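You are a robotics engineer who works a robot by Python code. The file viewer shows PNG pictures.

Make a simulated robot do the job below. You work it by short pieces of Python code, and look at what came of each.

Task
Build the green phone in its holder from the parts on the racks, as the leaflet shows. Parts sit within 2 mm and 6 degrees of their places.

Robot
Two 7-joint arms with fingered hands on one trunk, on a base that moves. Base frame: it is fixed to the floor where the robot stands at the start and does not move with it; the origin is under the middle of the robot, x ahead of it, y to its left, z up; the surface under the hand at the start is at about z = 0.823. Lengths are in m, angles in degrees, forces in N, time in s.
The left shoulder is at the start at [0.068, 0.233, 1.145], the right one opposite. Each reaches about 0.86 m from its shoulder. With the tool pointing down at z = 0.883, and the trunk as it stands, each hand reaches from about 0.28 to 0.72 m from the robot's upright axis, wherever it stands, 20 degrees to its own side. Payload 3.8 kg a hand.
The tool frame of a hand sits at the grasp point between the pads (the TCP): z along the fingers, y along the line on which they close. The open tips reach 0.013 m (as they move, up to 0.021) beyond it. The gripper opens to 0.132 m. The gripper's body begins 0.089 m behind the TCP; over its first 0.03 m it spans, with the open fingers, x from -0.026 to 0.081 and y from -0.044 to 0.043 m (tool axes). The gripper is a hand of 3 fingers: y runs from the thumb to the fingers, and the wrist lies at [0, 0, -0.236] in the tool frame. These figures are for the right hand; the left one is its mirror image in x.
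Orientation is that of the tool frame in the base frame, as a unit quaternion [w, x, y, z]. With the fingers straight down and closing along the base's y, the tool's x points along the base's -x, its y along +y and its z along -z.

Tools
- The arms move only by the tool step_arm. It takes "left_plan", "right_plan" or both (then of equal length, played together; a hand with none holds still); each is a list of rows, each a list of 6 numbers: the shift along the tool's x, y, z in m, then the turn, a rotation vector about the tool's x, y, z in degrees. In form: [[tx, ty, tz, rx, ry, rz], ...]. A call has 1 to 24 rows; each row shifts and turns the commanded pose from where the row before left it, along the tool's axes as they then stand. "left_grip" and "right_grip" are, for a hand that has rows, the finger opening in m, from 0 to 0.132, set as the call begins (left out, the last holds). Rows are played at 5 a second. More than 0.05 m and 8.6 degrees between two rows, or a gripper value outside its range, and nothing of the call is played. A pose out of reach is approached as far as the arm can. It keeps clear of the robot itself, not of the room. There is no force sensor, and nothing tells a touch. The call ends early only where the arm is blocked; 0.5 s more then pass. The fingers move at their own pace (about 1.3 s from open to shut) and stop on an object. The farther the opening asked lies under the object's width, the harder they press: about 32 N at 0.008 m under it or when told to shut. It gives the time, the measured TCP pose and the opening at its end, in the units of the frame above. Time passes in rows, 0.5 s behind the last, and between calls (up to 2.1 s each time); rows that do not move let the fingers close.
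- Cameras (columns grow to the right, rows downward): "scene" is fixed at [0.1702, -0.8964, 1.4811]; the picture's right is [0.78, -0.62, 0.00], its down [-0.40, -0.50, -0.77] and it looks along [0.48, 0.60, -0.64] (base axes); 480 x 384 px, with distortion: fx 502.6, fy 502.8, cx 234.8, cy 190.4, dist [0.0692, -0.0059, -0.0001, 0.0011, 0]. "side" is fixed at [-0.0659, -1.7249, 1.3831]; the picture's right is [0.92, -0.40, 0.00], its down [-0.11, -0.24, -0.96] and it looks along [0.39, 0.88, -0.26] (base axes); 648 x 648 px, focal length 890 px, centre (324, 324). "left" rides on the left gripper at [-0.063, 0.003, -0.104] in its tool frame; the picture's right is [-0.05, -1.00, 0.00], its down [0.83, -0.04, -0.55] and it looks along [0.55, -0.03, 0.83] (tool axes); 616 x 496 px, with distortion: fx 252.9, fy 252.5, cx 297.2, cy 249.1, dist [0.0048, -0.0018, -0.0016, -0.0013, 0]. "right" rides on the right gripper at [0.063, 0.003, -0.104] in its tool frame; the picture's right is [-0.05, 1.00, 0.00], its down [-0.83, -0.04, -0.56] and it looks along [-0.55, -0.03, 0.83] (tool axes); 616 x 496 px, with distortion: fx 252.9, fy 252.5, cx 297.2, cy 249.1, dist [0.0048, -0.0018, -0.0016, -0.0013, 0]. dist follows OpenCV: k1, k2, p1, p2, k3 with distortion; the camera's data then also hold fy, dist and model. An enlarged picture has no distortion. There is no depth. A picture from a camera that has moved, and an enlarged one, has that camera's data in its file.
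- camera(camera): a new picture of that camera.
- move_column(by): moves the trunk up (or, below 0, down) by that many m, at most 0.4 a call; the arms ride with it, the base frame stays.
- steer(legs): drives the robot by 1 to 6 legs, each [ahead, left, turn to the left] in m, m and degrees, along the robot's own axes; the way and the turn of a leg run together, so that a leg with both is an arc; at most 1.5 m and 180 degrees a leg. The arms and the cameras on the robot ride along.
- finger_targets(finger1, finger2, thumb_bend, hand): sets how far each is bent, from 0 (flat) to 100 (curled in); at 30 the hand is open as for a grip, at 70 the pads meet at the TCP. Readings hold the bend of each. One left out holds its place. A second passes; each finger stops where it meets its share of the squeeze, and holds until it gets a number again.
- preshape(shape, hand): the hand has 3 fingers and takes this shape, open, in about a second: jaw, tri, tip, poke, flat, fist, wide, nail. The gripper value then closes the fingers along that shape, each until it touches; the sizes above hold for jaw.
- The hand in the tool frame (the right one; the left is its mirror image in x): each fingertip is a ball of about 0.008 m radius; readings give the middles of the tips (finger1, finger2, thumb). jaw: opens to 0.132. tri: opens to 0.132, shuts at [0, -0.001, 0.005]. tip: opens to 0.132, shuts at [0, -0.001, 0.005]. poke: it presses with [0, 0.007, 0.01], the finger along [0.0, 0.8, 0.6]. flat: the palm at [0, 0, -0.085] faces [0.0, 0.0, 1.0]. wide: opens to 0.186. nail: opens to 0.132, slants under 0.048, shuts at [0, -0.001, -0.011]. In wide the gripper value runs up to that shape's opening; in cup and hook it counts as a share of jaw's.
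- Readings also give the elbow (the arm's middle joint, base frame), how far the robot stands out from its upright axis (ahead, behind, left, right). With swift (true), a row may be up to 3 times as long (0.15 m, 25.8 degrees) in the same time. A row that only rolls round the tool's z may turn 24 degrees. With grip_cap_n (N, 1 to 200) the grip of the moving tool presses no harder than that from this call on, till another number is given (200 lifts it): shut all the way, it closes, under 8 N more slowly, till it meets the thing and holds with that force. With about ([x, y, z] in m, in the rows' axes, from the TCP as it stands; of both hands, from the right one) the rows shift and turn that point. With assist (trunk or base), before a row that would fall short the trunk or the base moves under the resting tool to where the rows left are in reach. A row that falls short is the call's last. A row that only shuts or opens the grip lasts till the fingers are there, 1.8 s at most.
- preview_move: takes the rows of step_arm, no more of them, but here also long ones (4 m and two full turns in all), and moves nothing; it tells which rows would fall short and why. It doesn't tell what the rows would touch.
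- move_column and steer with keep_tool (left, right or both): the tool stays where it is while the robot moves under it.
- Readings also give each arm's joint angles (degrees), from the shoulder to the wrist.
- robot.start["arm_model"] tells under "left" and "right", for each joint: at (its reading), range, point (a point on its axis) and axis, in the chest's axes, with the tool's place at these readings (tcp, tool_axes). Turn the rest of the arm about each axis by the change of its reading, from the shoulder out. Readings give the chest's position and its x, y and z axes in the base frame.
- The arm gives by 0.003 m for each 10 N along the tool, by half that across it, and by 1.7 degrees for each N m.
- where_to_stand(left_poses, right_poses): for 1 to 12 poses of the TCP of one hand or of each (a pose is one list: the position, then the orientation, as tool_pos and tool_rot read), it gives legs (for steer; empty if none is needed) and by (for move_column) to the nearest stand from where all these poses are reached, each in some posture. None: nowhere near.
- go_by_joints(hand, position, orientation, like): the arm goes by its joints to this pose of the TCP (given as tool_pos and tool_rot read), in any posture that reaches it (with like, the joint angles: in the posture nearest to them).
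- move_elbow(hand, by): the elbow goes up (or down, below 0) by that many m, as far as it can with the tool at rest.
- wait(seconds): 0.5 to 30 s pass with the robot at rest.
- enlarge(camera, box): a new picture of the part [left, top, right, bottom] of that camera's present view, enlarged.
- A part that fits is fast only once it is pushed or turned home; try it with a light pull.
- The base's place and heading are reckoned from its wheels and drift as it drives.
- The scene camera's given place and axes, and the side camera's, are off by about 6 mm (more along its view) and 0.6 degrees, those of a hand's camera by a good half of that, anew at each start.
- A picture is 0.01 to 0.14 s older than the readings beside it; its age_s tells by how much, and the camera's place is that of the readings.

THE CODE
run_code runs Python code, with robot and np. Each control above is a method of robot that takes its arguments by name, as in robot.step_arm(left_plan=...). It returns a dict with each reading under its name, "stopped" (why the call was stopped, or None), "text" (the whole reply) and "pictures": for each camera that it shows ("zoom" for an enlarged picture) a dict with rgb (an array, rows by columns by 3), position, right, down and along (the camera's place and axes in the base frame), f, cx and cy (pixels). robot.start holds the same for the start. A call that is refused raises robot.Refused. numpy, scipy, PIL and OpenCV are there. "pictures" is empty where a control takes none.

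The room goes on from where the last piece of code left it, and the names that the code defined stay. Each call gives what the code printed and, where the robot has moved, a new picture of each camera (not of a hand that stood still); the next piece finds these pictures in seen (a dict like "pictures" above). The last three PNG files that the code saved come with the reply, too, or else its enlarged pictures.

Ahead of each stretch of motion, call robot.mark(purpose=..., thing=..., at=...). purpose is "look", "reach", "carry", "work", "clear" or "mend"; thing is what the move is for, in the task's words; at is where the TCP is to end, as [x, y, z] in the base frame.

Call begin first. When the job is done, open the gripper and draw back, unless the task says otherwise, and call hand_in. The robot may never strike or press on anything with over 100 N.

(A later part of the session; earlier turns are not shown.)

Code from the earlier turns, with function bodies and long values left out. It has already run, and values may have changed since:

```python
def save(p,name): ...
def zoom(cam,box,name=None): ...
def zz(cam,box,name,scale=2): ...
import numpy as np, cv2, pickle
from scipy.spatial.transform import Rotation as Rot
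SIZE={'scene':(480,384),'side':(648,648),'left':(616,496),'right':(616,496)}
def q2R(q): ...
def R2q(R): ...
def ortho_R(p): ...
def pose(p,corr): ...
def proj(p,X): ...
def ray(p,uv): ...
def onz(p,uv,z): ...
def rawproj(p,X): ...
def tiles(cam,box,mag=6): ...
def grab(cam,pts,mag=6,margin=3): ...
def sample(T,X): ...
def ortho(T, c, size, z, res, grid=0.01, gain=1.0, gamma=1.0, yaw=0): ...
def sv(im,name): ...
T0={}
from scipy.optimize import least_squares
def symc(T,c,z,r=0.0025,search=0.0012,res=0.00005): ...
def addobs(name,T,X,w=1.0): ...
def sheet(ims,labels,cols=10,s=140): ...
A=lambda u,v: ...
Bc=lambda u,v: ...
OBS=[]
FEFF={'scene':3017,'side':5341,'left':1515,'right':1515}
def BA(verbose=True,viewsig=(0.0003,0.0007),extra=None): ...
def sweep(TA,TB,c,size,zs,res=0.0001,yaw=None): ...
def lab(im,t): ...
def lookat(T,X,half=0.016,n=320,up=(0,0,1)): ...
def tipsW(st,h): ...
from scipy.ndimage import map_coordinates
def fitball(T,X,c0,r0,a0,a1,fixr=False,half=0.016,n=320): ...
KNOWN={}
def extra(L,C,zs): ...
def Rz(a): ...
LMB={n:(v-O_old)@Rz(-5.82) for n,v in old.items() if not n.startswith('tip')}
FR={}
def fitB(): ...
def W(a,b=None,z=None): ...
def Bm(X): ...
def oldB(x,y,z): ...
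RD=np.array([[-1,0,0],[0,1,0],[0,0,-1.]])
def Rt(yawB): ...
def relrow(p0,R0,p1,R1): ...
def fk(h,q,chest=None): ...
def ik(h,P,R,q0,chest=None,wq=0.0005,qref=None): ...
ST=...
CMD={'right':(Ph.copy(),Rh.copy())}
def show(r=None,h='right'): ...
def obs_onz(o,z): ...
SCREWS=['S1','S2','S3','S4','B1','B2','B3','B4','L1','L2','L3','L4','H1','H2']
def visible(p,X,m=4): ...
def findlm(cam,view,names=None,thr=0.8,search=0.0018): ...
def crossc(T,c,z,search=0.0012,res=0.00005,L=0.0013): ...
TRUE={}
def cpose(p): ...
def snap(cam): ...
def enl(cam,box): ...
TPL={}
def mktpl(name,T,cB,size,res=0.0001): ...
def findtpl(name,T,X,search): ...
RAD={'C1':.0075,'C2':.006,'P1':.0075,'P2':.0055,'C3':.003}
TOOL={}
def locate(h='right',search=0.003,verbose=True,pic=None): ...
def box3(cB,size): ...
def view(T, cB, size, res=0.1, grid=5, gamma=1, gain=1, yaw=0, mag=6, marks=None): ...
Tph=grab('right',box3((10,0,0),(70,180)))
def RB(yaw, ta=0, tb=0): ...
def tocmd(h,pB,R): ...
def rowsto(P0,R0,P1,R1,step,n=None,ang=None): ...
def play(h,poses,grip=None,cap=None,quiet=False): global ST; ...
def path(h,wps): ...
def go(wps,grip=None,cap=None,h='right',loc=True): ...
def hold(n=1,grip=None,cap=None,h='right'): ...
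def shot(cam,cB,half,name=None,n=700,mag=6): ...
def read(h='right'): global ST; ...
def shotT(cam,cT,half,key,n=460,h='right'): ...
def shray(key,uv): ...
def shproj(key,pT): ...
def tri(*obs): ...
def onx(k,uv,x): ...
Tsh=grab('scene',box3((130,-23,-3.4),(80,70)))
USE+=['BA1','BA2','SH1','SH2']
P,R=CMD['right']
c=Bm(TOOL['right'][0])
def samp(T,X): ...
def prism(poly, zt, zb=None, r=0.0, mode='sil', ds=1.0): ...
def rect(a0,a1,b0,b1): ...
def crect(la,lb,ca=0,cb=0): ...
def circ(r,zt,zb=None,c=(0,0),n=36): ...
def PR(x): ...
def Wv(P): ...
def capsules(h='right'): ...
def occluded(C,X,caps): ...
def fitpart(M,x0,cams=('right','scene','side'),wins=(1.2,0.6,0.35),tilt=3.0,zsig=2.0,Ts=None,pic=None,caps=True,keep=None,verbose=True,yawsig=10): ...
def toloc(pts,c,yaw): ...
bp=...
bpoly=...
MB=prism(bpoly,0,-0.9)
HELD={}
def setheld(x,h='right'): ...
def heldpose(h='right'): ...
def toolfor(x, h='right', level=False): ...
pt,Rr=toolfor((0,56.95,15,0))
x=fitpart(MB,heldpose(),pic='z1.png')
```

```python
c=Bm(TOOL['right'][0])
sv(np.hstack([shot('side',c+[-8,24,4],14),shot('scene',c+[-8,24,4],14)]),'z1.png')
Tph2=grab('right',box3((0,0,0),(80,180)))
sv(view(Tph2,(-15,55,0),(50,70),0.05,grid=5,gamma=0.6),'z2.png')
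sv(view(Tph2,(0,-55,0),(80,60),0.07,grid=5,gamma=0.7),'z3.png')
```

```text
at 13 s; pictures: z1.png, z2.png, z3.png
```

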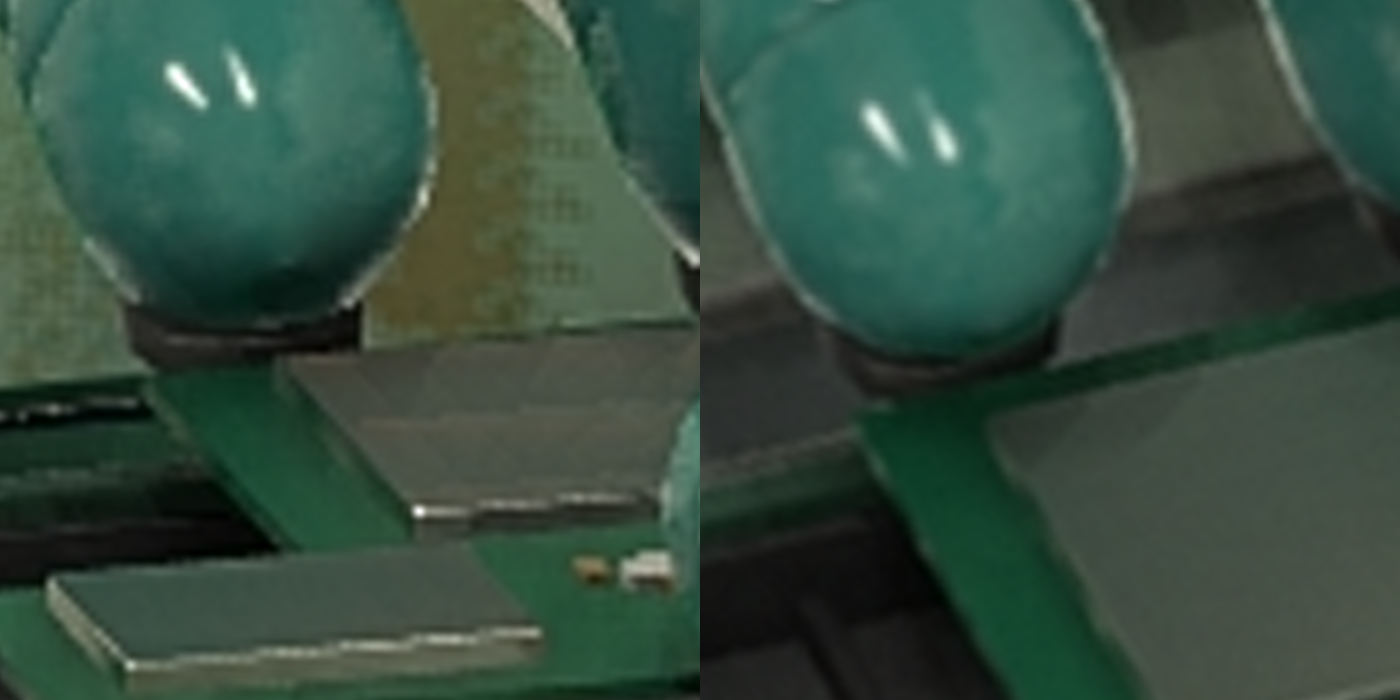

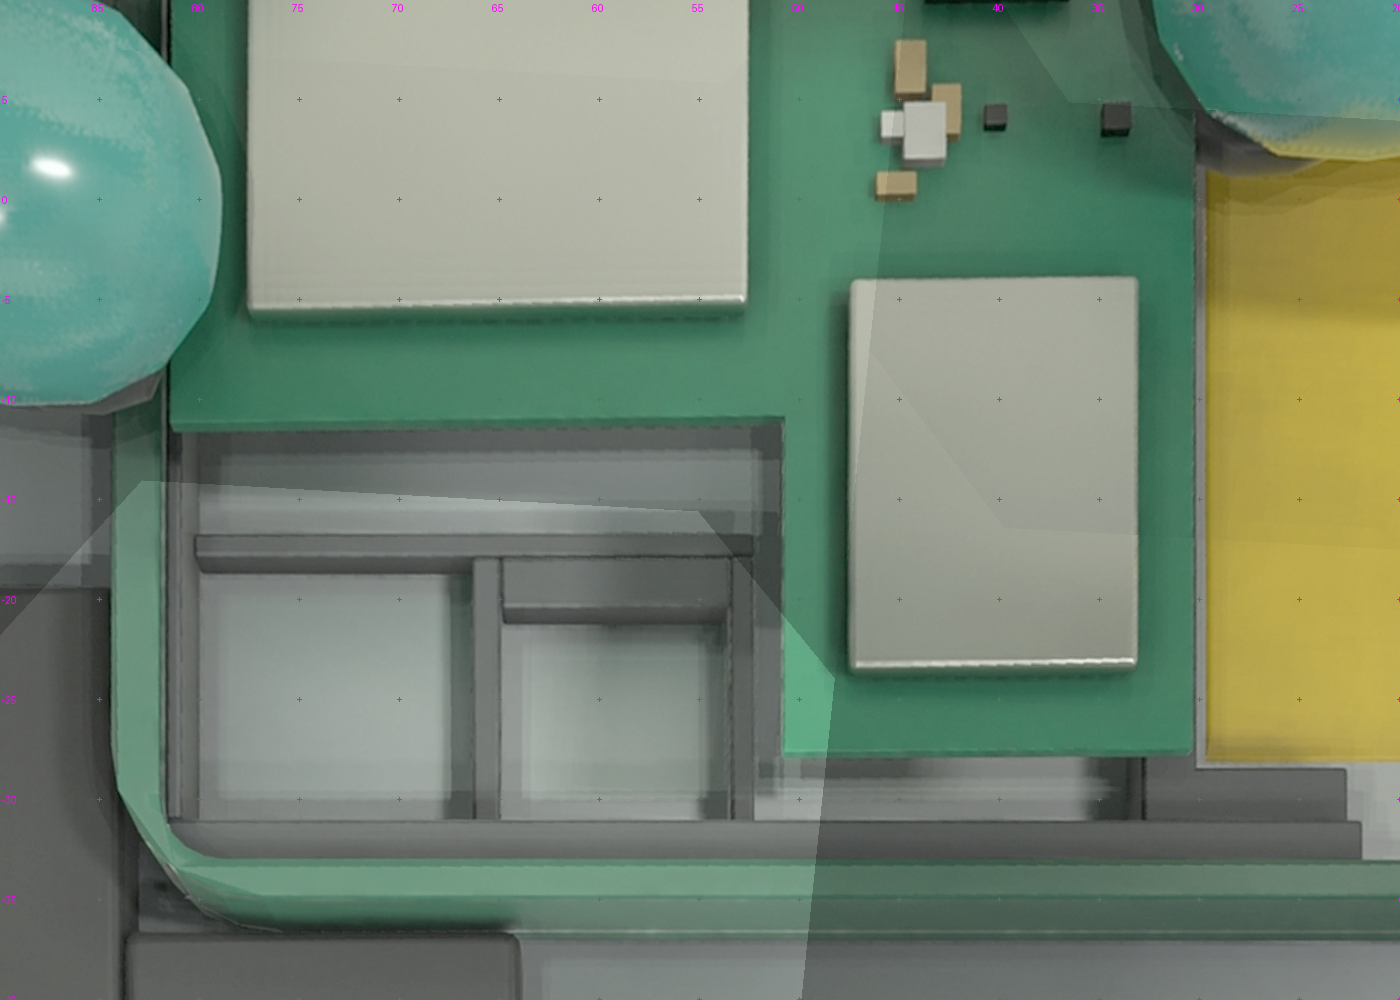

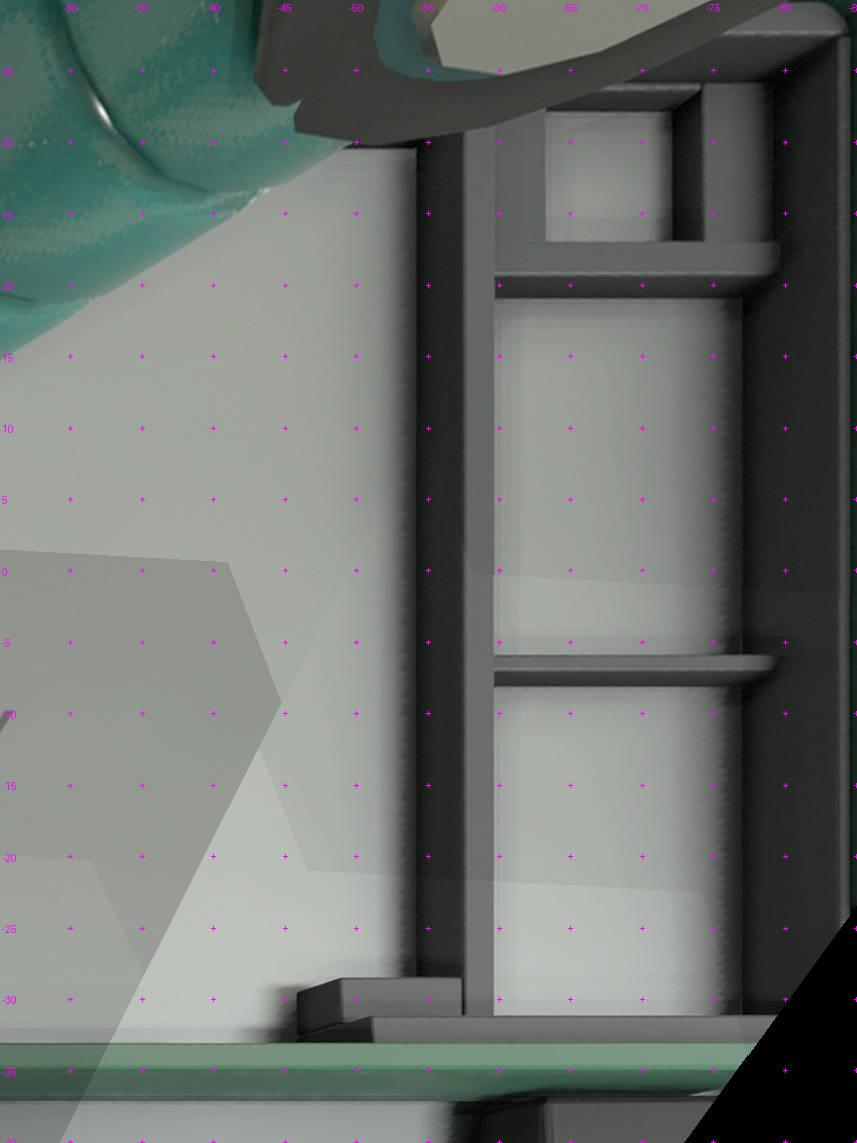

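```python
from scipy.signal import find_peaks
VIEWS={'scene':T0['scene'],'r0':T0['right'],'left':T0['left'],'v1':Tph,'v2':Tph2}
def edges(T,axis,fixed,rng,z=0,wid=1.5,thr=0.5):
    s=np.arange(rng[0],rng[1],0.03); o=np.linspace(-wid,wid,9)
    G=np.zeros((len(s),9,3)); G[...,axis]=s[:,None]; G[...,1-axis]=fixed+o[None]; G[...,2]=z
    col=np.sqrt(np.maximum(samp(T,Wv(G)),0)*255).mean(1); g=np.nan_to_num(np.linalg.norm(np.gradient(col,axis=0),axis=1))
    pk,_=find_peaks(g,height=thr,prominence=thr*0.6,distance=8); C=Bm(cpose(T[0])[1])
    return 'slope %.2f: '%((np.mean(rng)-C[axis])/(C[2]-z))+' '.join('%.2f(%.1f)'%(s[i],g[i]) for i in pk)
for name,axis,fx,rng in(('yellow b',1,-20,(15,38)),('left end b',1,-26,(76,88)),('right end b',1,-20,(-86,-72)),('div2 b',1,-20,(-62,-50)),('cam b',1,-27,(49,70)),('near a',0,42,(-39,-27)),('near a battery',0,0,(-39,-27)),('far a',0,42,(28,40)),('far a battery',0,0,(28,40))):
    print(name)
    for k,T in VIEWS.items(): print('   ',k,edges(T,axis,fx,rng))
```

```text
yellow b
    scene slope 1.01: 18.84(2.4) 30.09(2.4) 31.59(2.5) 32.25(1.4) 32.52(0.9) 32.76(0.7) 33.00(0.7) 33.27(0.7) 33.51(0.6) 34.20(1.2) 34.59(1.6) 37.35(1.3)
    r0 slope 0.54: 18.72(3.3) 29.91(3.7) 31.38(3.8) 32.91(2.5) 35.67(1.8)
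    left slope -0.81: 19.14(3.0) 28.86(4.8) 31.38(5.4) 33.87(4.6) 36.36(1.9) 36.63(1.8) 36.90(1.3)
    v1 slope -0.17: 
    v2 slope -0.30: 18.72(9.1) 18.99(1.8) 28.62(0.9) 28.86(0.9) 29.67(10.9) 30.18(12.1) 31.59(0.8) 32.25(1.1) 33.09(16.8) 33.39(2.0)
left end b
    scene slope 1.10: 80.38(1.4) 85.69(1.2) 87.07(0.7)
    r0 slope 0.69: 
    left slope -0.63: 76.57(4.0) 78.67(6.1) 79.78(1.0) 81.34(2.2) 82.39(3.5)
    v1 slope 0.06: 
    v2 slope 0.18: 78.64(1.0) 79.06(1.7) 80.02(8.8) 80.86(1.6) 81.19(3.6) 81.73(14.6) 82.09(8.1) 84.10(6.5) 84.46(19.2) 85.39(2.8) 85.87(1.4) 87.01(1.0)
right end b
    scene slope 0.85: -79.04(0.5) -73.61(1.5)
    r0 slope 0.26: -79.85(0.9) -79.31(1.0) -77.51(2.3) -75.41(1.9) -74.81(2.1)
    left slope -1.16: -74.00(1.5)
    v1 slope -0.61: 
    v2 slope -1.22: -85.76(1.1) -84.74(2.0) -84.47(9.4) -83.81(5.0) -77.51(1.4) -76.94(3.7) -75.83(3.0)
div2 b
    scene slope 0.88: -55.52(3.5) -53.03(2.5) -50.69(1.4)
    r0 slope 0.32: -55.67(5.2) -54.83(3.3) -52.55(1.5) -51.47(0.6)
    left slope -1.08: -59.24(5.9) -57.26(5.2) -55.22(0.7) -53.81(4.0) -52.07(3.1)
    v1 slope -0.51: 
    v2 slope -1.02: -61.16(0.6) -60.56(0.6) -59.99(0.9) -59.57(10.2) -57.53(9.0) -54.41(1.6) -54.14(5.1) -53.18(3.9)
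cam b
    scene slope 1.06: 52.99(2.8) 55.00(1.9) 65.50(2.5) 67.45(2.0)
    r0 slope 0.63: 61.33(0.5)
    left slope -0.71: 51.22(7.0) 52.27(6.0) 53.65(8.8) 63.73(6.6) 64.99(6.7) 66.31(9.1)
    v1 slope -0.03: 
    v2 slope -0.01: 49.96(1.2) 50.98(4.9) 51.31(0.9) 52.27(4.4) 53.29(3.9) 53.83(1.5) 54.22(1.2) 54.58(3.9) 55.06(2.6) 63.46(1.5) 63.91(3.2) 64.93(10.2) 65.29(0.8) 66.22(6.7) 66.61(0.9) 67.45(7.1) 67.87(4.3)
near a
    scene slope 0.37: -37.11(0.7) -35.55(0.5) -34.95(0.9) -34.44(0.8) -34.11(1.5) -33.78(1.0) -33.24(1.0) -32.67(1.6) -32.13(2.1) -31.56(0.9) -30.99(0.8) -30.57(0.8)
    r0 slope 0.34: -36.90(0.7) -34.29(1.8) -32.64(1.4) -30.57(1.5)
    left slope -0.00: -36.75(1.1) -35.25(3.6) -34.65(1.8) -32.85(2.1) -32.25(5.3) -31.05(0.9) -30.21(0.6) -27.96(0.9) -27.63(0.8)
    v1 slope -0.35: 
    v2 slope 0.28: -38.37(0.7) -37.95(1.0) -37.02(4.7) -36.66(5.6) -34.98(2.1) -34.74(3.9) -33.27(5.8) -33.00(2.0) -32.04(0.9) -31.02(11.7) -30.00(2.1) -29.76(0.5) -29.37(1.7) -28.92(2.6) -27.87(8.9) -27.54(4.2)
near a battery
    scene slope 0.37: -36.93(0.6) -34.08(1.5) -32.37(0.7)
    r0 slope 0.34: -36.90(0.8) -34.26(1.9) -32.49(1.5) -28.98(1.0)
    left slope -0.00: -36.66(1.1) -35.34(1.9) -34.50(2.0) -33.39(1.1) -32.10(0.6)
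    v1 slope -0.35: 
    v2 slope 0.28: -37.98(0.6) -37.05(11.5) -36.69(4.7) -34.98(3.0) -34.68(5.3) -33.00(17.3) -32.76(0.8) -31.95(2.0) -31.56(1.0)
far a
    scene slope 0.47: 31.36(2.3) 35.17(0.6) 38.35(0.6)
    r0 slope 0.52: 29.23(0.5) 32.74(2.8) 35.41(2.1) 37.81(1.8) 38.35(3.3)
    left slope 0.22: 32.50(14.7) 32.86(0.9) 33.61(5.6) 33.97(0.6) 35.74(7.4) 36.19(10.1) 37.72(4.3) 37.96(6.1) 39.13(0.6)
    v1 slope -0.07: 30.94(0.5) 32.11(13.9) 32.35(1.1) 34.15(3.5) 34.39(8.5) 35.89(7.7) 36.40(5.2) 37.00(4.0) 37.81(2.9) 38.44(6.3)
    v2 slope 0.86: 28.90(4.8) 30.13(0.6) 30.55(0.6) 31.78(0.6) 32.26(4.1) 39.22(2.1)
far a battery
    scene slope 0.47: 28.24(1.5) 28.81(1.5) 29.38(1.5) 29.95(1.5) 30.52(1.5) 31.06(1.6) 31.66(1.6) 32.20(1.6) 32.77(1.5)
    r0 slope 0.52: 35.05(2.5) 38.44(2.7)
    left slope 0.22: 34.51(12.8) 35.11(1.1) 36.04(1.5) 36.31(5.0) 37.75(2.6) 38.02(4.3) 39.16(0.6)
    v1 slope -0.07: 34.36(17.4) 35.95(11.4) 36.34(12.7) 36.67(10.3) 37.00(10.0) 37.24(1.1) 38.17(9.2)
    v2 slope 0.86: 30.01(0.8) 30.52(1.9) 31.27(2.9) 31.84(5.0) 33.43(1.0) 34.15(1.1) 35.11(1.0)
at 13 s; pictures: none, as the robot has not moved
```

```python
pt,Rr=toolfor((0.02,56.92,8.4,0,-0.6,0),level=True)
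go([(pt,Rr,2.5)])
x=fitpart(MB,heldpose(),pic='z1.png'); setheld(x)
c=Bm(TOOL['right'][0])
sv(np.hstack([shot('side',c+[-8,24,4],14),shot('scene',c+[-8,24,4],14)]),'z2.png')
```

```text
t 13.8 stop None B [-1.93 57.32  4.75] cmd [-1.15 57.51  3.83] roterr [ 0.04  0.12 -0.03] w 0.0396 bend [63.0, 63.0, 46.0] tips [[0.012, 0.0269, -0.0112], [-0.0121, 0.0266, -0.0107], [0.0003, -0.0288, -0.0122]] q [97.4, 69.8, -83.8, 99.5, -86.7, 73.9, 146.7] chest [0.0228, 0.0008, 1.1284]
true TCP B [-0.32 56.91  3.38] yaw 0.02 tilt(b,a) -0.00 1.51 | true-cmd [ 0.82 -0.6  -0.45] | sd [0.03 0.04 0.05] B1:0.4 B4:0.6 L2:0.3 L3:0.8 L4:1.6 P1:1.1 P2:1.1 T1:1.3 T2:0.6 SH2:2.2
part a,b,z [4.000e-02 5.726e+01 8.380e+00] yaw -0.37 tilt(a,b) -0.99 0.42 sd [0.04 0.02 0.05 0.06 0.15 0.09] [('right', 166, 0.039), ('scene', 99, 0.097), ('side', 145, 0.156)]
in hand [-0.36  0.47 -4.99]
at 14 s; pictures: scene, right, side, z1.png, z2.png
```

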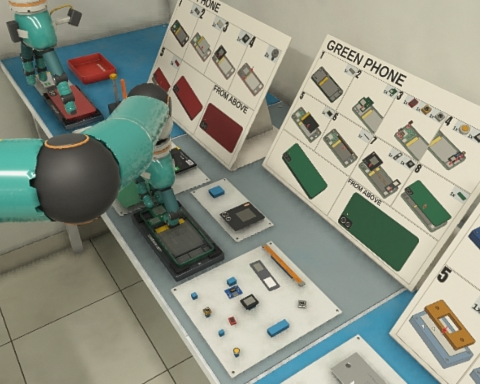

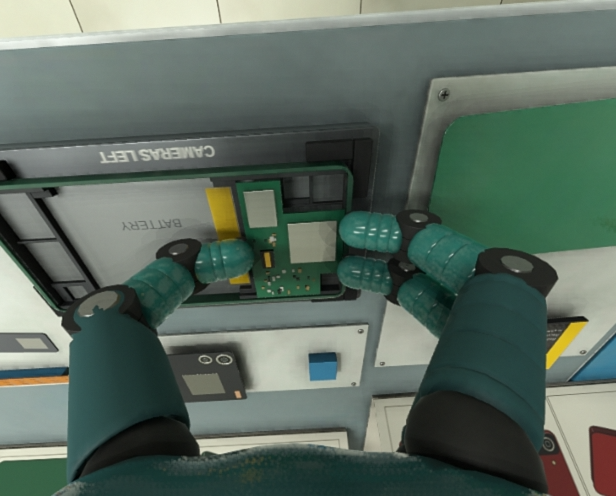

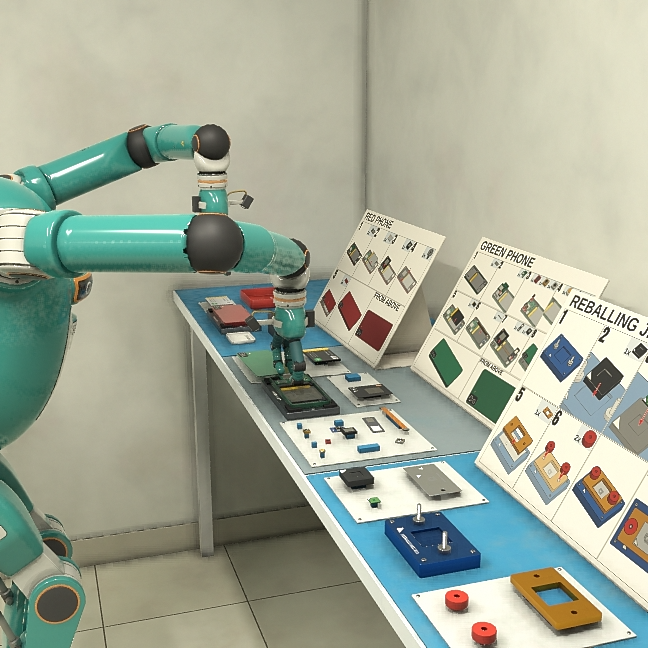

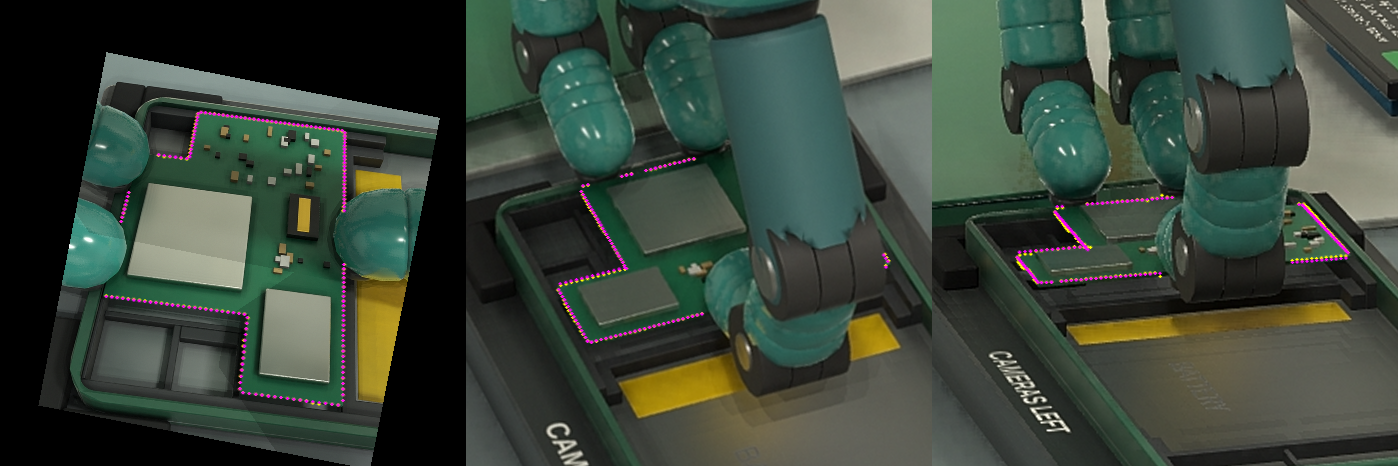

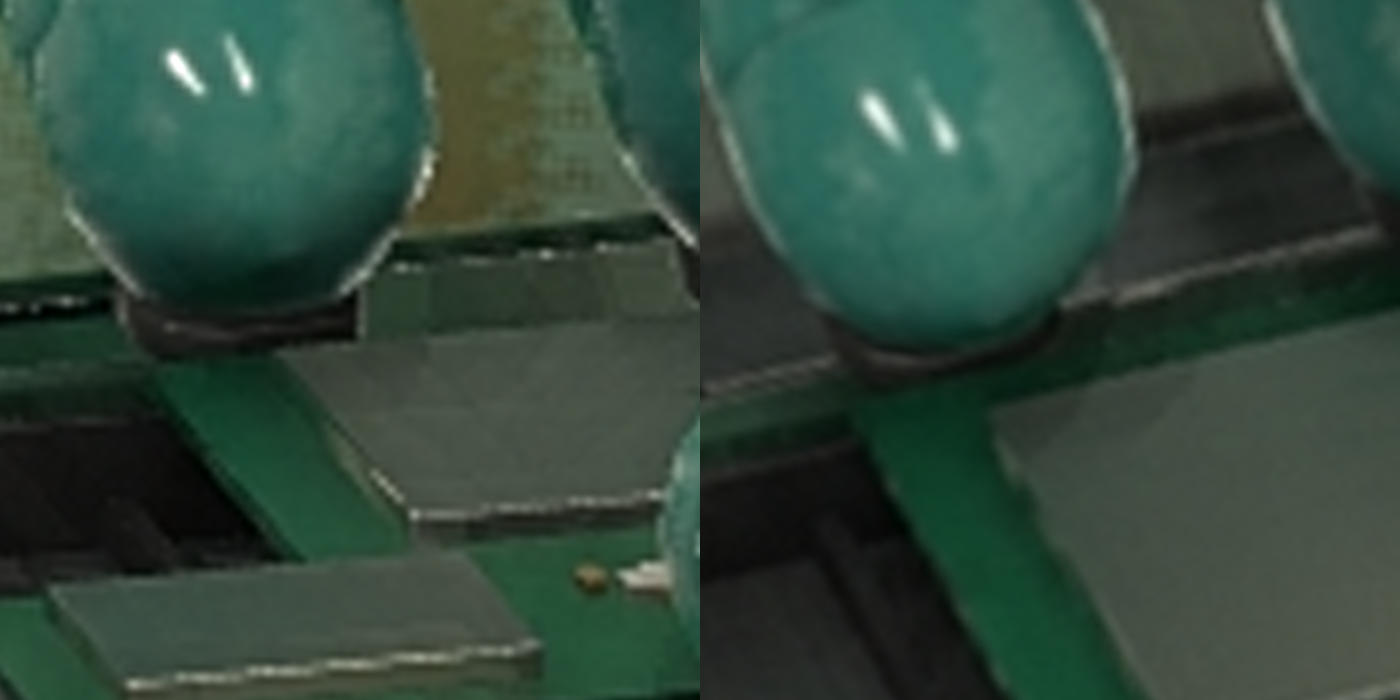

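```python
def seg(p,q,z,ds=1.0):
    p=np.array(p,float);q=np.array(q,float);L=np.linalg.norm(q-p);t=(q-p)/L
    return np.array([[*(p+t*s),z,z,t[1],-t[0]] for s in np.linspace(0,L,max(2,int(L/ds)))])
T=grab('right',box3((0,50,3),(90,80)))
xr=fitpart(MB,x,Ts={'right':T})
for nm,ax,fx,rng,z in(('near ledge',0,70,(-36,-29),5.25),('near ledge',0,28,(-36,-29),5.25),('far ledge',0,75,(29,37),5.25),('far ledge',0,26,(29,37),5.25),('left ledge',1,-26,(78,85),5.25),('left ledge',1,26,(78,85),5.25),('div',1,-22,(28,36),3.2),('div',1,22,(28,36),3.2)):
    print(nm,fx,edges(T,ax,fx,rng,z,thr=2))
sv(view(T,(0,56,5.25),(80,70),0.07,gamma=.7),'z1.png')
```

```text
part a,b,z [-0.25 57.38  9.02] yaw -0.46 tilt(a,b) -0.79 1.05 sd [0.07 0.04 0.13 0.06 0.22 0.13] [('right', 165, 0.024)]
near ledge 70 slope 0.32: -34.74(6.1) -34.35(6.5) -32.55(7.3) -31.59(3.7) -31.20(2.1)
near ledge 28 slope 0.32: -34.65(7.1) -34.41(3.4) -32.70(5.2) -30.12(14.1) -29.88(8.0)
far ledge 75 slope 0.95: 32.90(5.6) 35.21(6.2) 36.59(9.5)
far ledge 26 slope 0.95: 30.83(6.8) 32.93(7.2) 33.29(2.4) 35.15(6.9) 36.56(7.4)
left ledge -26 slope 0.21: 78.99(8.8) 80.25(4.3) 80.76(14.1) 81.12(9.0) 83.10(6.4) 83.40(19.7) 84.30(2.6)
left ledge 26 slope 0.21: 78.96(3.7) 79.20(3.5) 80.67(2.8)
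div -22 slope -0.25: 30.52(11.3) 31.03(10.3) 33.34(6.5) 35.92(18.6)
div 22 slope -0.25: 30.52(8.6) 31.06(7.0) 33.13(8.6)
at 14 s; pictures: z1.png
```

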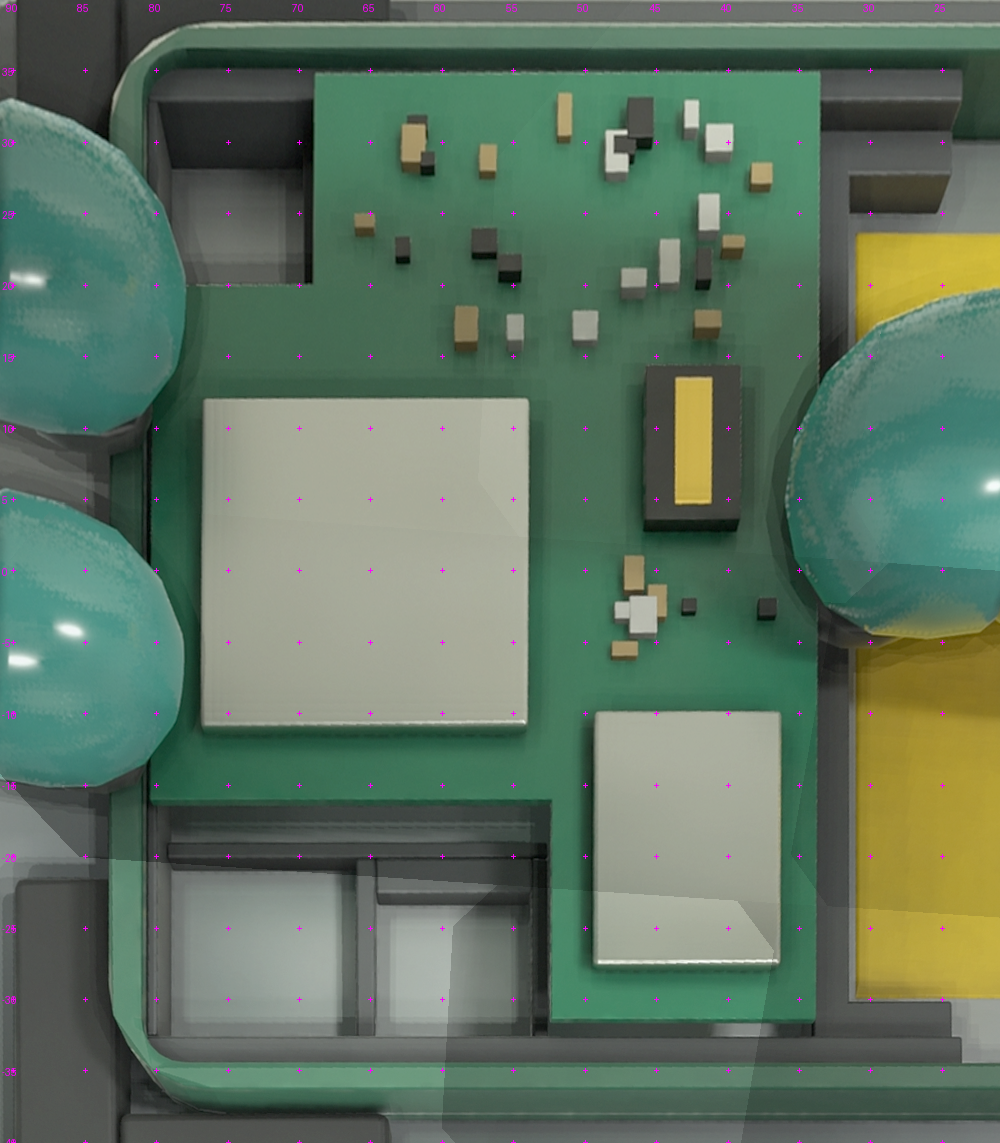

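```python
def collect(h='right',names=None,search=0.0012):
    p=snap(h); out=[]
    for n in names or USE:
        X=W(LMB[n]*1000)
        if not visible(p,X,6): continue
        e=0.004 if n in SCREWS else 0.012
        uv=rawproj(p,X+np.array([[e,e,0],[e,-e,0],[-e,e,0],[-e,-e,0]])); T=tiles(h,[*uv.min(0),*uv.max(0)])
        if n in SCREWS: Xf,v,im=crossc(T,X[:2],X[2],search=search,L=0.0015 if n[0]=='H' else 0.0013)
        elif n in TPL: Xf,v,im=findtpl(n,T,X,search)
        else: Xf,v,im=symc(T,X[:2],X[2],r=RAD[n],search=search,res=0.00008)
        if v>0.8:
            Y=(Xf-TRUE[h][1])@TRUE[h][0]; out.append((n,Y[:2]/Y[2])); print(n,round(float(v),2),np.round(Bm(Xf)-LMB[n]*1000,2),np.round(Y[:2]/Y[2],2))
    return out
ob3=collect()
def pnpf(ob,Rt0,free):
    Xs=np.array([W(LMB[n]*1000) for n,_ in ob]); xy=np.array([o for _,o in ob])
    def f(x):
        R=Rt0[0]@Rot.from_rotvec(x[3:6]).as_matrix(); t=Rt0[1]+x[:3]; Y=(Xs-t)@R; u=Y[:,:2]/Y[:,2:]
        k=x[6:]*free
        u=u*(1+k[0]+k[3]*(u**2).sum(1,keepdims=True))*np.array([1,1+k[4]])+k[1:3]
        return np.r_[((u-xy)*1515).ravel(),x[6:]*10]
    s=least_squares(f,np.zeros(11),x_scale=0.001); print(free,'rms',np.sqrt((s.fun[:-5]**2).mean()).round(2),'dt',np.round(s.x[:3]*1000,2),np.round(np.degrees(s.x[3:6]),2),np.round(s.x[6:],4))
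for free in([0,0,0,0,0],[1,0,0,0,0],[1,1,1,0,0],[0,0,0,1,0],[1,1,1,1,1]): pnpf(ob3,TRUE['right'],np.array(free))
```

```text
B1 0.92 [-0.05 -0.    0.  ] [0.25 0.33]
B4 0.94 [-0.09  0.01  0.  ] [0.23 0.54]
L2 0.88 [0.03 0.01 0.  ] [ 0.58 -0.61]
L3 0.92 [-0.08  0.03  0.  ] [0.34 0.46]
L4 0.91 [0.01 0.22 0.  ] [1.14 0.41]
P1 0.93 [ 0.13 -0.11  0.  ] [-0.29  0.44]
P2 0.93 [ 0.05 -0.12  0.  ] [-0.36  0.44]
T1 0.97 [0.04 0.04 0.  ] [-0.39 -0.39]
T2 0.98 [0.04 0.02 0.  ] [-0.72 -0.37]
SH2 0.99 [-0.1  -0.15  0.  ] [-0.46  0.5 ]
[0 0 0 0 0] rms 0.6 dt [0.   0.03 0.01] [ 0.01 -0.01 -0.  ] [0. 0. 0. 0. 0.]
[1 0 0 0 0] rms 0.27 dt [-0.55  0.01  0.45] [-0.09  0.03 -0.  ] [0.0054 0.     0.     0.     0.    ]
[1 1 1 0 0] rms 0.24 dt [ 0.09 -0.15 -0.5 ] [ 0.21 -0.02  0.01] [-0.0029 -0.0013 -0.005   0.      0.    ]
[0 0 0 1 0] rms 0.45 dt [-0.1  -0.11  0.1 ] [0.   0.04 0.01] [0.     0.     0.     0.0016 0.    ]
[1 1 1 1 1] rms 0.21 dt [-0.46  0.07 -1.36] [ 0.33 -0.02 -0.03] [-0.0058 -0.0005 -0.0141 -0.0001  0.0047]
at 14 s; pictures: 535_zoom.png, 536_zoom.png, 537_zoom.png
```

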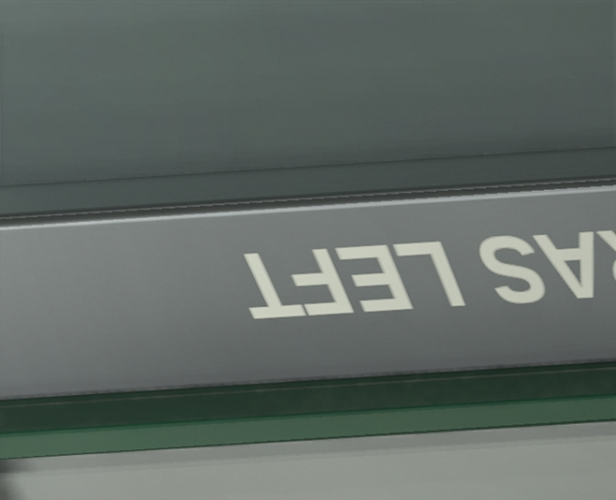

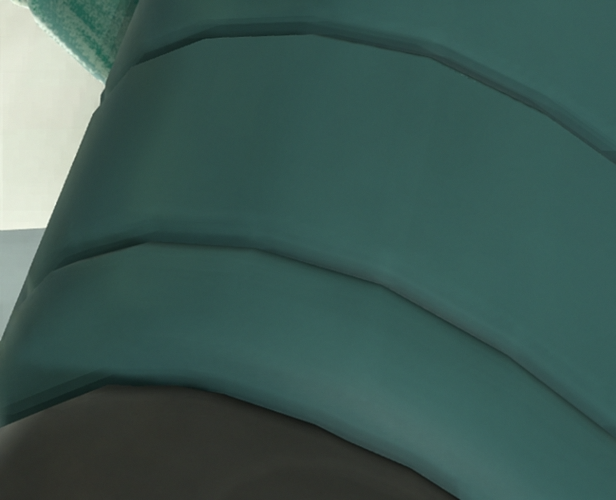

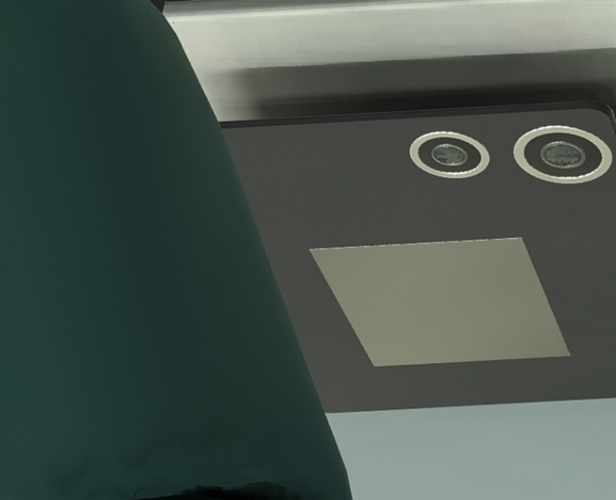

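```python
# views: name -> dict(cam, R, t (B frame, mm), pts=[(name,xy,w)], lines=[(name,xy,w)])
def toBpose(Rt): return Rz(FR['yaw']).T@Rt[0],Bm(Rt[1])
VW={}
for c,T in(('scene',T0['scene']),('side',T0['side']),('left',T0['left']),('right',T0['right'])):
    R,t=toBpose(cpose(T[0])); VW[c+'0']=dict(cam=c,R=R,t=t,pts=[(o['name'],o['xy'],o['w']) for o in OBS if o['cam']==c and o['view']=='start'],lines=[],T=T)
R,t=toBpose(cpose(Tph[0])); VW['v1']=dict(cam='right',R=R,t=t,pts=[(o['name'],o['xy'],o['w']) for o in OBS if o['view']=='v1'],lines=[],T=Tph)
Tph3=grab('right',box3((0,0,0),(80,180)))
R,t=toBpose(TRUE['right']); VW['v3']=dict(cam='right',R=R,t=t,pts=[(n,xy,0.8) for n,xy in ob3],lines=[],T=Tph3)
def addpt(v,n,X,w=1.0):
    R,t=cpose(VW[v]['T'][0]); Y=(X-t)@R; VW[v]['pts'].append((n,Y[:2]/Y[2],w))
for v in('scene0','right0','left0'):
    for n in('T1','T2'):
        X,s,im=findtpl(n,VW[v]['T'],W(LMB[n]*1000),0.001); print(v,n,round(float(s),2),np.round(Bm(X)-LMB[n]*1000,2)); addpt(v,n,X,0.7)
for v,T in(('scene0',Tsh),('right0',T0['right'])):
    X,s,im=findtpl('SH2',T,W(LMB['SH2']*1000),0.001); print(v,round(float(s),2),np.round(Bm(X)-LMB['SH2']*1000,2)); addpt(v,'SH2',X,0.7)
LINES={'NL':(0,-32.45,5.25,[75,60,28,-50,-62,-70]),'FL':(0,32.5,5.25,[75,26,-50,-62]),'FLb':(0,32.5,0,[75,60,42]),
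'NW':(0,-34.9,7.2,[10,-10,-30]),'YN':(0,-28.1,0,[24]),'YF':(0,28.1,0,[24]),
'LL':(1,79.92,5.25,[-26,0,26]),'LLb':(1,79.92,0,[-26,0,26]),'D1R':(1,31.25,3.2,[-22,22]),'D1L':(1,33.9,3.2,[-22,22]),
'D2L':(1,-53.63,3.3,[-20,0,14]),'D2Lb':(1,-53.63,0,[-20,0,14]),'D2R':(1,-55.7,3.3,[-20,0,14]),'RLb':(1,-76.5,0,[-20,0,14]),'RL':(1,-76.5,5.25,[-20,0,14]),
'SFb':(0,-18.65,0,[73]),'SPb':(0,-8.05,0,[-64]),'SBb':(0,18.9,0,[-64])}
def edgept(T,axis,val,z,fixed,win=0.7,wid=1.2):
    s=np.arange(val-win-.1,val+win+.1,0.02); o=np.linspace(-wid,wid,9)
    G=np.zeros((len(s),9,3)); G[...,axis]=s[:,None]; G[...,1-axis]=fixed+o[None]; G[...,2]=z
    col=samp(T,Wv(G))
    if np.isnan(col).any(): return None
    m=col.mean((0,1))
    if m[1]>m[0]*1.5 and m[2]>m[0]*1.35 and m[2]>m[1]*0.8: return None
    g=np.linalg.norm(np.gradient(col.mean(1),axis=0),axis=1); j=g.argmax()
    if j<4 or j>len(s)-5 or g[j]<0.8: return None
    X=np.zeros(3); X[axis]=s[j]; X[1-axis]=fixed; X[2]=z; return X
for v in('scene0','right0','left0','v1','v3'):
    T=VW[v]['T']; R,t=cpose(T[0]); C=Bm(t); txt=[]
    for n,(ax,val,z,fs) in LINES.items():
        if n.endswith('b') and abs((val-C[ax])/C[2])<0.15: continue
        if n.endswith('b') and (np.sign(val-C[ax])!={'FLb':1,'LLb':1,'D2Lb':-1,'RLb':-1,'SFb':1,'SPb':1,'SBb':1}[n]): continue
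        for fx in fs:
            X=edgept(T,ax,val,z,fx)
            if X is None: continue
            Y=(Wv(X)-t)@R; VW[v]['lines'].append((n,Y[:2]/Y[2],0.5)); txt.append('%s@%d:%.2f'%(n,fx,X[ax]-val))
    print(v,' '.join(txt))
```

```text
scene0 T1 0.99 [0.01 0.03 0.  ]
scene0 T2 0.99 [-0.02 -0.02  0.  ]
right0 T1 1.0 [-0. -0.  0.]
right0 T2 1.0 [-0. -0.  0.]
left0 T1 0.97 [0.04 0.45 0.  ]
left0 T2 0.98 [0.02 0.44 0.  ]
scene0 1.0 [0. 0. 0.]
right0 0.99 [-0.07  0.05  0.  ]
scene0 NL@75:-0.10 FL@75:0.30 FL@-50:0.12 FL@-62:0.08 FLb@60:0.30 YN@24:-0.02 D2L@-20:-0.02 D2L@0:0.02 D2L@14:0.00 D2R@-20:-0.08 D2R@0:-0.12 D2R@14:-0.08 SFb@73:-0.04 SPb@-64:-0.06 SBb@-64:0.06
right0 NL@60:0.02 NL@-62:-0.16 NL@-70:-0.12 FL@26:0.16 FL@-50:0.12 FL@-62:0.14 FLb@60:0.16 FLb@42:0.22 NW@10:0.02 NW@-10:0.04 NW@-30:0.02 YN@24:-0.00 YF@24:-0.04 D1R@-22:-0.04 D1R@22:-0.06 D1L@-22:-0.02 D2L@-20:-0.02 D2L@0:-0.02 D2L@14:-0.04 D2R@-20:-0.14 D2R@0:-0.12 D2R@14:-0.12 RL@-20:0.28 RL@0:-0.60 RL@14:-0.48 SPb@-64:0.02 SBb@-64:0.24
left0 NL@75:0.20 NL@60:0.18 NL@28:-0.36 NL@-50:-0.44 NL@-62:0.22 NL@-70:-0.30 FL@75:-0.02 FL@26:-0.34 FLb@75:-0.06 FLb@60:-0.04 FLb@42:-0.04 NW@10:0.44 NW@-10:0.48 NW@-30:0.48 YN@24:-0.08 YF@24:-0.20 LL@-26:0.04 LL@0:0.08 LL@26:0.06 D1R@-22:0.16 D1R@22:0.16 D1L@-22:-0.04 D1L@22:0.02 D2L@-20:-0.12 D2Lb@-20:-0.12 D2Lb@0:0.00 D2R@-20:0.00
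v1 FL@75:0.06 FL@26:0.20 FL@-50:0.06 FL@-62:-0.36 YF@24:-0.10 LL@26:-0.24 D1R@22:-0.08 D1L@22:-0.16 D2L@0:-0.18 D2L@14:-0.20 D2Lb@0:0.58 D2Lb@14:0.54 D2R@0:-0.14 D2R@14:-0.14
v3 NL@75:-0.10 NL@60:-0.10 NL@28:-0.24 NL@-50:-0.32 NL@-62:-0.16 FL@75:0.44 FL@26:0.40 FLb@75:0.38 FLb@60:-0.10 NW@10:-0.08 NW@-10:-0.08 NW@-30:-0.10 YN@24:-0.20 YF@24:0.04 LL@-26:0.66 LLb@-26:0.08 D1R@-22:-0.20 D1L@-22:-0.52 D2L@-20:-0.56 D2L@0:-0.50 D2L@14:-0.48 D2Lb@-20:0.48 D2Lb@0:0.40 D2Lb@14:-0.52 D2R@-20:-0.42 D2R@0:-0.42 D2R@14:-0.44 RLb@-20:-0.46 RLb@14:-0.46 RL@0:-0.66 RL@14:-0.62 SFb@73:-0.08 SPb@-64:-0.00 SBb@-64:0.24
at 14 s; pictures: 548_zoom.png, 549_zoom.png, 550_zoom.png
```

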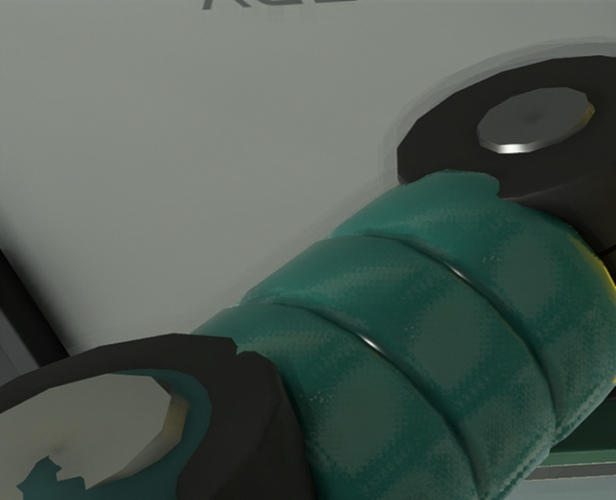

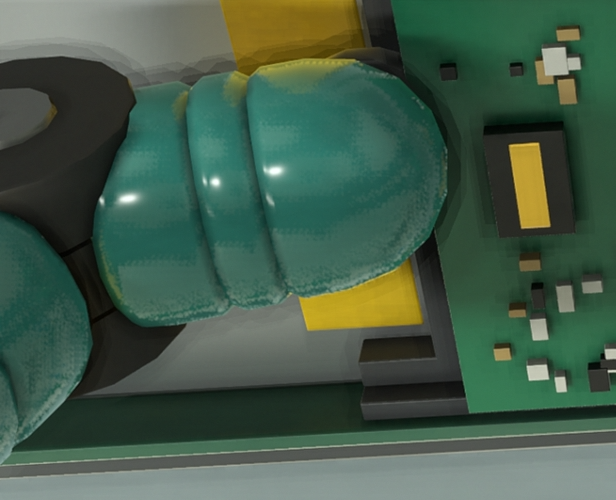

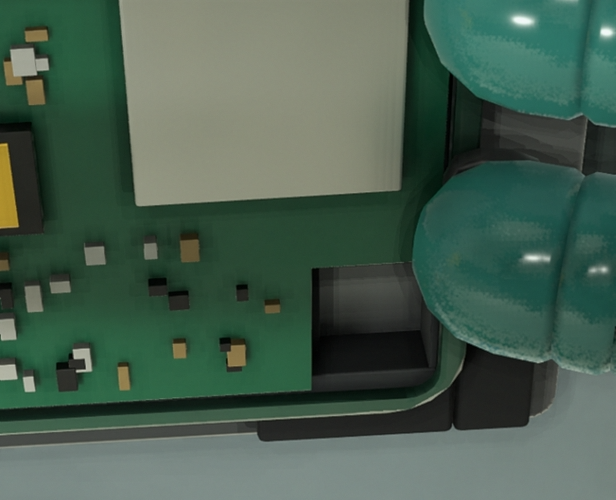

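```python
bad={'left0':['NL','NW','FL'],'v1':['FL','D2Lb','LL'],'v3':['LL','D1L','D2Lb'],'right0':['RL']}
for v,b in bad.items(): VW[v]['lines']=[l for l in VW[v]['lines'] if l[0] not in b]
KI={c:np.zeros(5) for c in SIZE}   # f scale, cx, cy, k1, aspect
def kapply(u,k): return u*(1+k[0]+k[3]*(u**2).sum(-1,keepdims=True))*np.array([1,1+k[4]])+k[1:3]
def kinv(xy,k):
    u=xy.copy()
    for _ in range(4): u=(xy-k[1:3])/np.array([1,1+k[4]])/(1+k[0]+k[3]*(u**2).sum(-1,keepdims=True))
    return u
LB={n:v*1000 for n,v in LMB.items()}; LB.update({n:Bm(X) for n,X in KNOWN.items()}); LB0={n:v.copy() for n,v in LB.items()}
LN={n:np.array(v[1:3],float) for n,v in LINES.items()}
def BA2(verbose=True):
    vs=list(VW); cams=list(SIZE)
    cnt={}
    for v in vs:
        for n,_,_ in VW[v]['pts']: cnt[n]=cnt.get(n,0)+1
    names=[n for n in cnt if cnt[n]>=2 and n in LB]; lns=list(LN)
    po=[(vs.index(v),names.index(n),xy,w) for v in vs for n,xy,w in VW[v]['pts'] if n in names]
    lo=[(vs.index(v),lns.index(n),xy,w) for v in vs for n,xy,w in VW[v]['lines']]
    R0=np.array([VW[v]['R'] for v in vs]); t0=np.array([VW[v]['t'] for v in vs]); vc=np.array([cams.index(VW[v]['cam']) for v in vs]); fe=np.array([FEFF[c] for c in cams])
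    pv,pn,pxy,pw=[np.array(a) for a in zip(*po)]; lv,ln,lxy,lw=[np.array(a) for a in zip(*lo)]; lax=np.array([LINES[n][0] for n in lns])[ln]
    nv,nn,nl=len(vs),len(names),len(lns)
    def parts(x): 
        a=np.split(x,np.cumsum([6*nv,3*nn,2*nl])); return a[0].reshape(-1,6),a[1].reshape(-1,3),a[2].reshape(-1,2),a[3].reshape(4,5)/1000
    def rep(x):
        V,L,Ln,K=parts(x); R=R0@Rot.from_rotvec(V[:,3:]/1000).as_matrix(); t=t0+V[:,:3]
        Y=np.einsum('nij,ni->nj',R[pv],L[pn]-t[pv]); u=Y[:,:2]/Y[:,2:]; k=K[vc[pv]]
        e1=(u*(1+k[:,:1]+k[:,3:4]*(u**2).sum(1,keepdims=True))*np.c_[np.ones(len(k)),1+k[:,4]]+k[:,1:3]-pxy)*fe[vc[pv]][:,None]
        k=K[vc[lv]]; u=(lxy-k[:,1:3])/np.c_[np.ones(len(k)),1+k[:,4]]/(1+k[:,:1]+k[:,3:4]*(lxy**2).sum(1,keepdims=True))
        d=np.einsum('nij,nj->ni',R[lv],np.c_[u,np.ones(len(u))]); i=np.arange(len(d)); dx=d[i,lax]; dz=d[:,2]
        vx=Ln[ln,0]-t[lv][i,lax]; vz=Ln[ln,1]-t[lv][:,2]
        e2=(vx*dz-vz*dx)/np.hypot(vx,vz)*fe[vc[lv]]
        return e1,e2,R,t
    scr=[i for i,n in enumerate(names) if n[0] in 'SBL' and n[1].isdigit()]; L0=np.array([LB0[n] for n in names]); tip=np.array([n.startswith('tip') for n in names])
    ix=lambda n:lns.index(n)
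    ksig=np.array([.005,.005,.005,.001,.001])
    def f(x):
        V,L,Ln,K=parts(x); e1,e2,_,_=rep(x)
        ex=[(L[scr,2]-L[scr,2].mean())/0.02,((L-L0)/np.where(tip,1.0,1.0)[:,None]).ravel(),(K/ksig).ravel(),(Ln-np.array([LINES[n][1:3] for n in lns])).ravel()/0.5]
        c=[Ln[ix(a),0]-Ln[ix(a+'b'),0] for a in('FL','LL','D2L','RL')]+[Ln[ix(a),1]-Ln[ix('FLb'),1] for a in('LLb','D2Lb','RLb','SFb','SPb','SBb','YN','YF')]+[Ln[ix(a),1]-Ln[ix('NL'),1] for a in('FL','LL','RL')]+[Ln[ix('D1R'),1]-Ln[ix('D1L'),1],Ln[ix('D2R'),1]-Ln[ix('D2L'),1]]
        return np.concatenate([(e1*pw[:,None]/0.3).ravel(),e2*lw/0.3]+ex+[np.array(c)/0.03])
    x0=np.concatenate([np.zeros(6*nv),np.array([LB[n] for n in names]).ravel(),np.array([LN[n] for n in lns]).ravel(),np.array([KI[c] for c in cams]).ravel()*1000])
    s=least_squares(f,x0,loss='soft_l1',f_scale=2,max_nfev=60)
    V,L,Ln,K=parts(s.x); e1,e2,R,t=rep(s.x); sd=np.sqrt(np.diag(np.linalg.inv(s.jac.T@s.jac)))
    for i,v in enumerate(vs): VW[v]['R']=R[i]; VW[v]['t']=t[i]; print(v,'moved',np.round(V[i,:3],2),'pt rms %.2f'%np.sqrt(((e1*pw[:,None])[pv==i]**2).mean()),'line med',np.round(np.median(np.abs(e2[lv==i])),2) if (lv==i).any() else '')
    for i,c in enumerate(cams): KI[c]=K[i].copy(); print(c,np.round(K[i]*1000,1),'sd',np.round(sd[-20:].reshape(4,5)[i],1))
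    for n,v in zip(names,L): LB[n]=v.copy()
    for n,v in zip(lns,Ln): LN[n]=v.copy()
    if verbose:
        print({n:np.round(LB[n]-LB0[n],2).tolist() for n in names}); print({n:np.round(v,2).tolist() for n,v in LN.items()})
BA2()
sv(np.zeros((8,8,3),np.uint8),'z1.png')
```

```text
scene0 moved [-0.45 -0.24 -0.39] pt rms 0.11 line med 0.17
side0 moved [ 0.46 -0.14 -0.15] pt rms 0.10 line med 
left0 moved [-0.23 -0.24  0.22] pt rms 0.07 line med 0.13
right0 moved [-0.39 -0.32  0.33] pt rms 0.14 line med 0.2
v1 moved [ 0.07 -0.29  0.49] pt rms 0.07 line med 0.11
v3 moved [-0.17 -0.07 -0.15] pt rms 0.08 line med 0.19
scene [-0.   0.6 -1.8  0.   0.2] sd [2.9 2.3 3.3 1.  0.7]
side [-0.1  0.5 -0.1 -0.  -0.1] sd [3.5 3.8 4.5 1.  0.8]
left [ 0.9  0.4 -2.4  0.5  0.4] sd [3.  2.5 2.4 0.7 0.9]
right [ 1.8 -0.5  0.7  0.  -0.8] sd [1.8 1.4 1.7 0.4 0.8]
{'S1': [0.1, -0.02, -0.11], 'S2': [0.2, 0.07, -0.12], 'S3': [0.19, 0.23, -0.11], 'S4': [0.28, 0.22, -0.11], 'B2': [0.14, 0.16, -0.11], 'B3': [0.19, 0.24, -0.11], 'B4': [0.11, 0.23, -0.11], 'L1': [-0.12, -0.05, -0.12], 'L2': [0.0, -0.13, -0.1], 'L3': [0.06, 0.21, -0.11], 'H1': [0.09, 0.04, -0.11], 'C1': [-0.11, -0.05, -0.12], 'C2': [-0.1, -0.07, -0.11], 'C3': [-0.08, -0.03, -0.12], 'P1': [0.11, 0.14, -0.04], 'P2': [0.11, 0.13, -0.07], 'mot': [0.18, 0.08, -0.14], 'gold': [0.13, 0.04, -0.12], 'silv': [0.25, 0.18, -0.14], 'tipright1': [-0.27, 0.22, -0.46], 'tipright2': [-0.13, -0.17, -0.46], 'B1': [0.03, 0.14, -0.11], 'L4': [0.01, 0.4, -0.11], 'T1': [0.11, 0.09, -0.28], 'T2': [0.12, 0.08, -0.28], 'SH2': [0.03, 0.12, -0.07], 'tipright0': [0.86, -0.01, -0.22], 'tipleft0': [-0.77, -0.11, 0.06], 'tipleft1': [0.12, -0.12, 0.04], 'tipleft2': [-0.6, -0.37, 0.35]}
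{'NL': [-32.7, 5.43], 'FL': [32.61, 5.44], 'FLb': [32.6, 0.01], 'NW': [-35.0, 7.28], 'YN': [-28.28, 0.01], 'YF': [28.04, 0.02], 'LL': [79.95, 5.43], 'LLb': [79.96, 0.01], 'D1R': [31.18, 3.18], 'D1L': [33.76, 3.19], 'D2L': [-53.76, 3.31], 'D2Lb': [-53.75, 0.01], 'D2R': [-55.78, 3.3], 'RLb': [-76.5, 0.02], 'RL': [-76.5, 5.43], 'SFb': [-18.81, 0.01], 'SPb': [-8.04, 0.01], 'SBb': [19.11, 0.01]}
at 14 s; pictures: z1.png
```

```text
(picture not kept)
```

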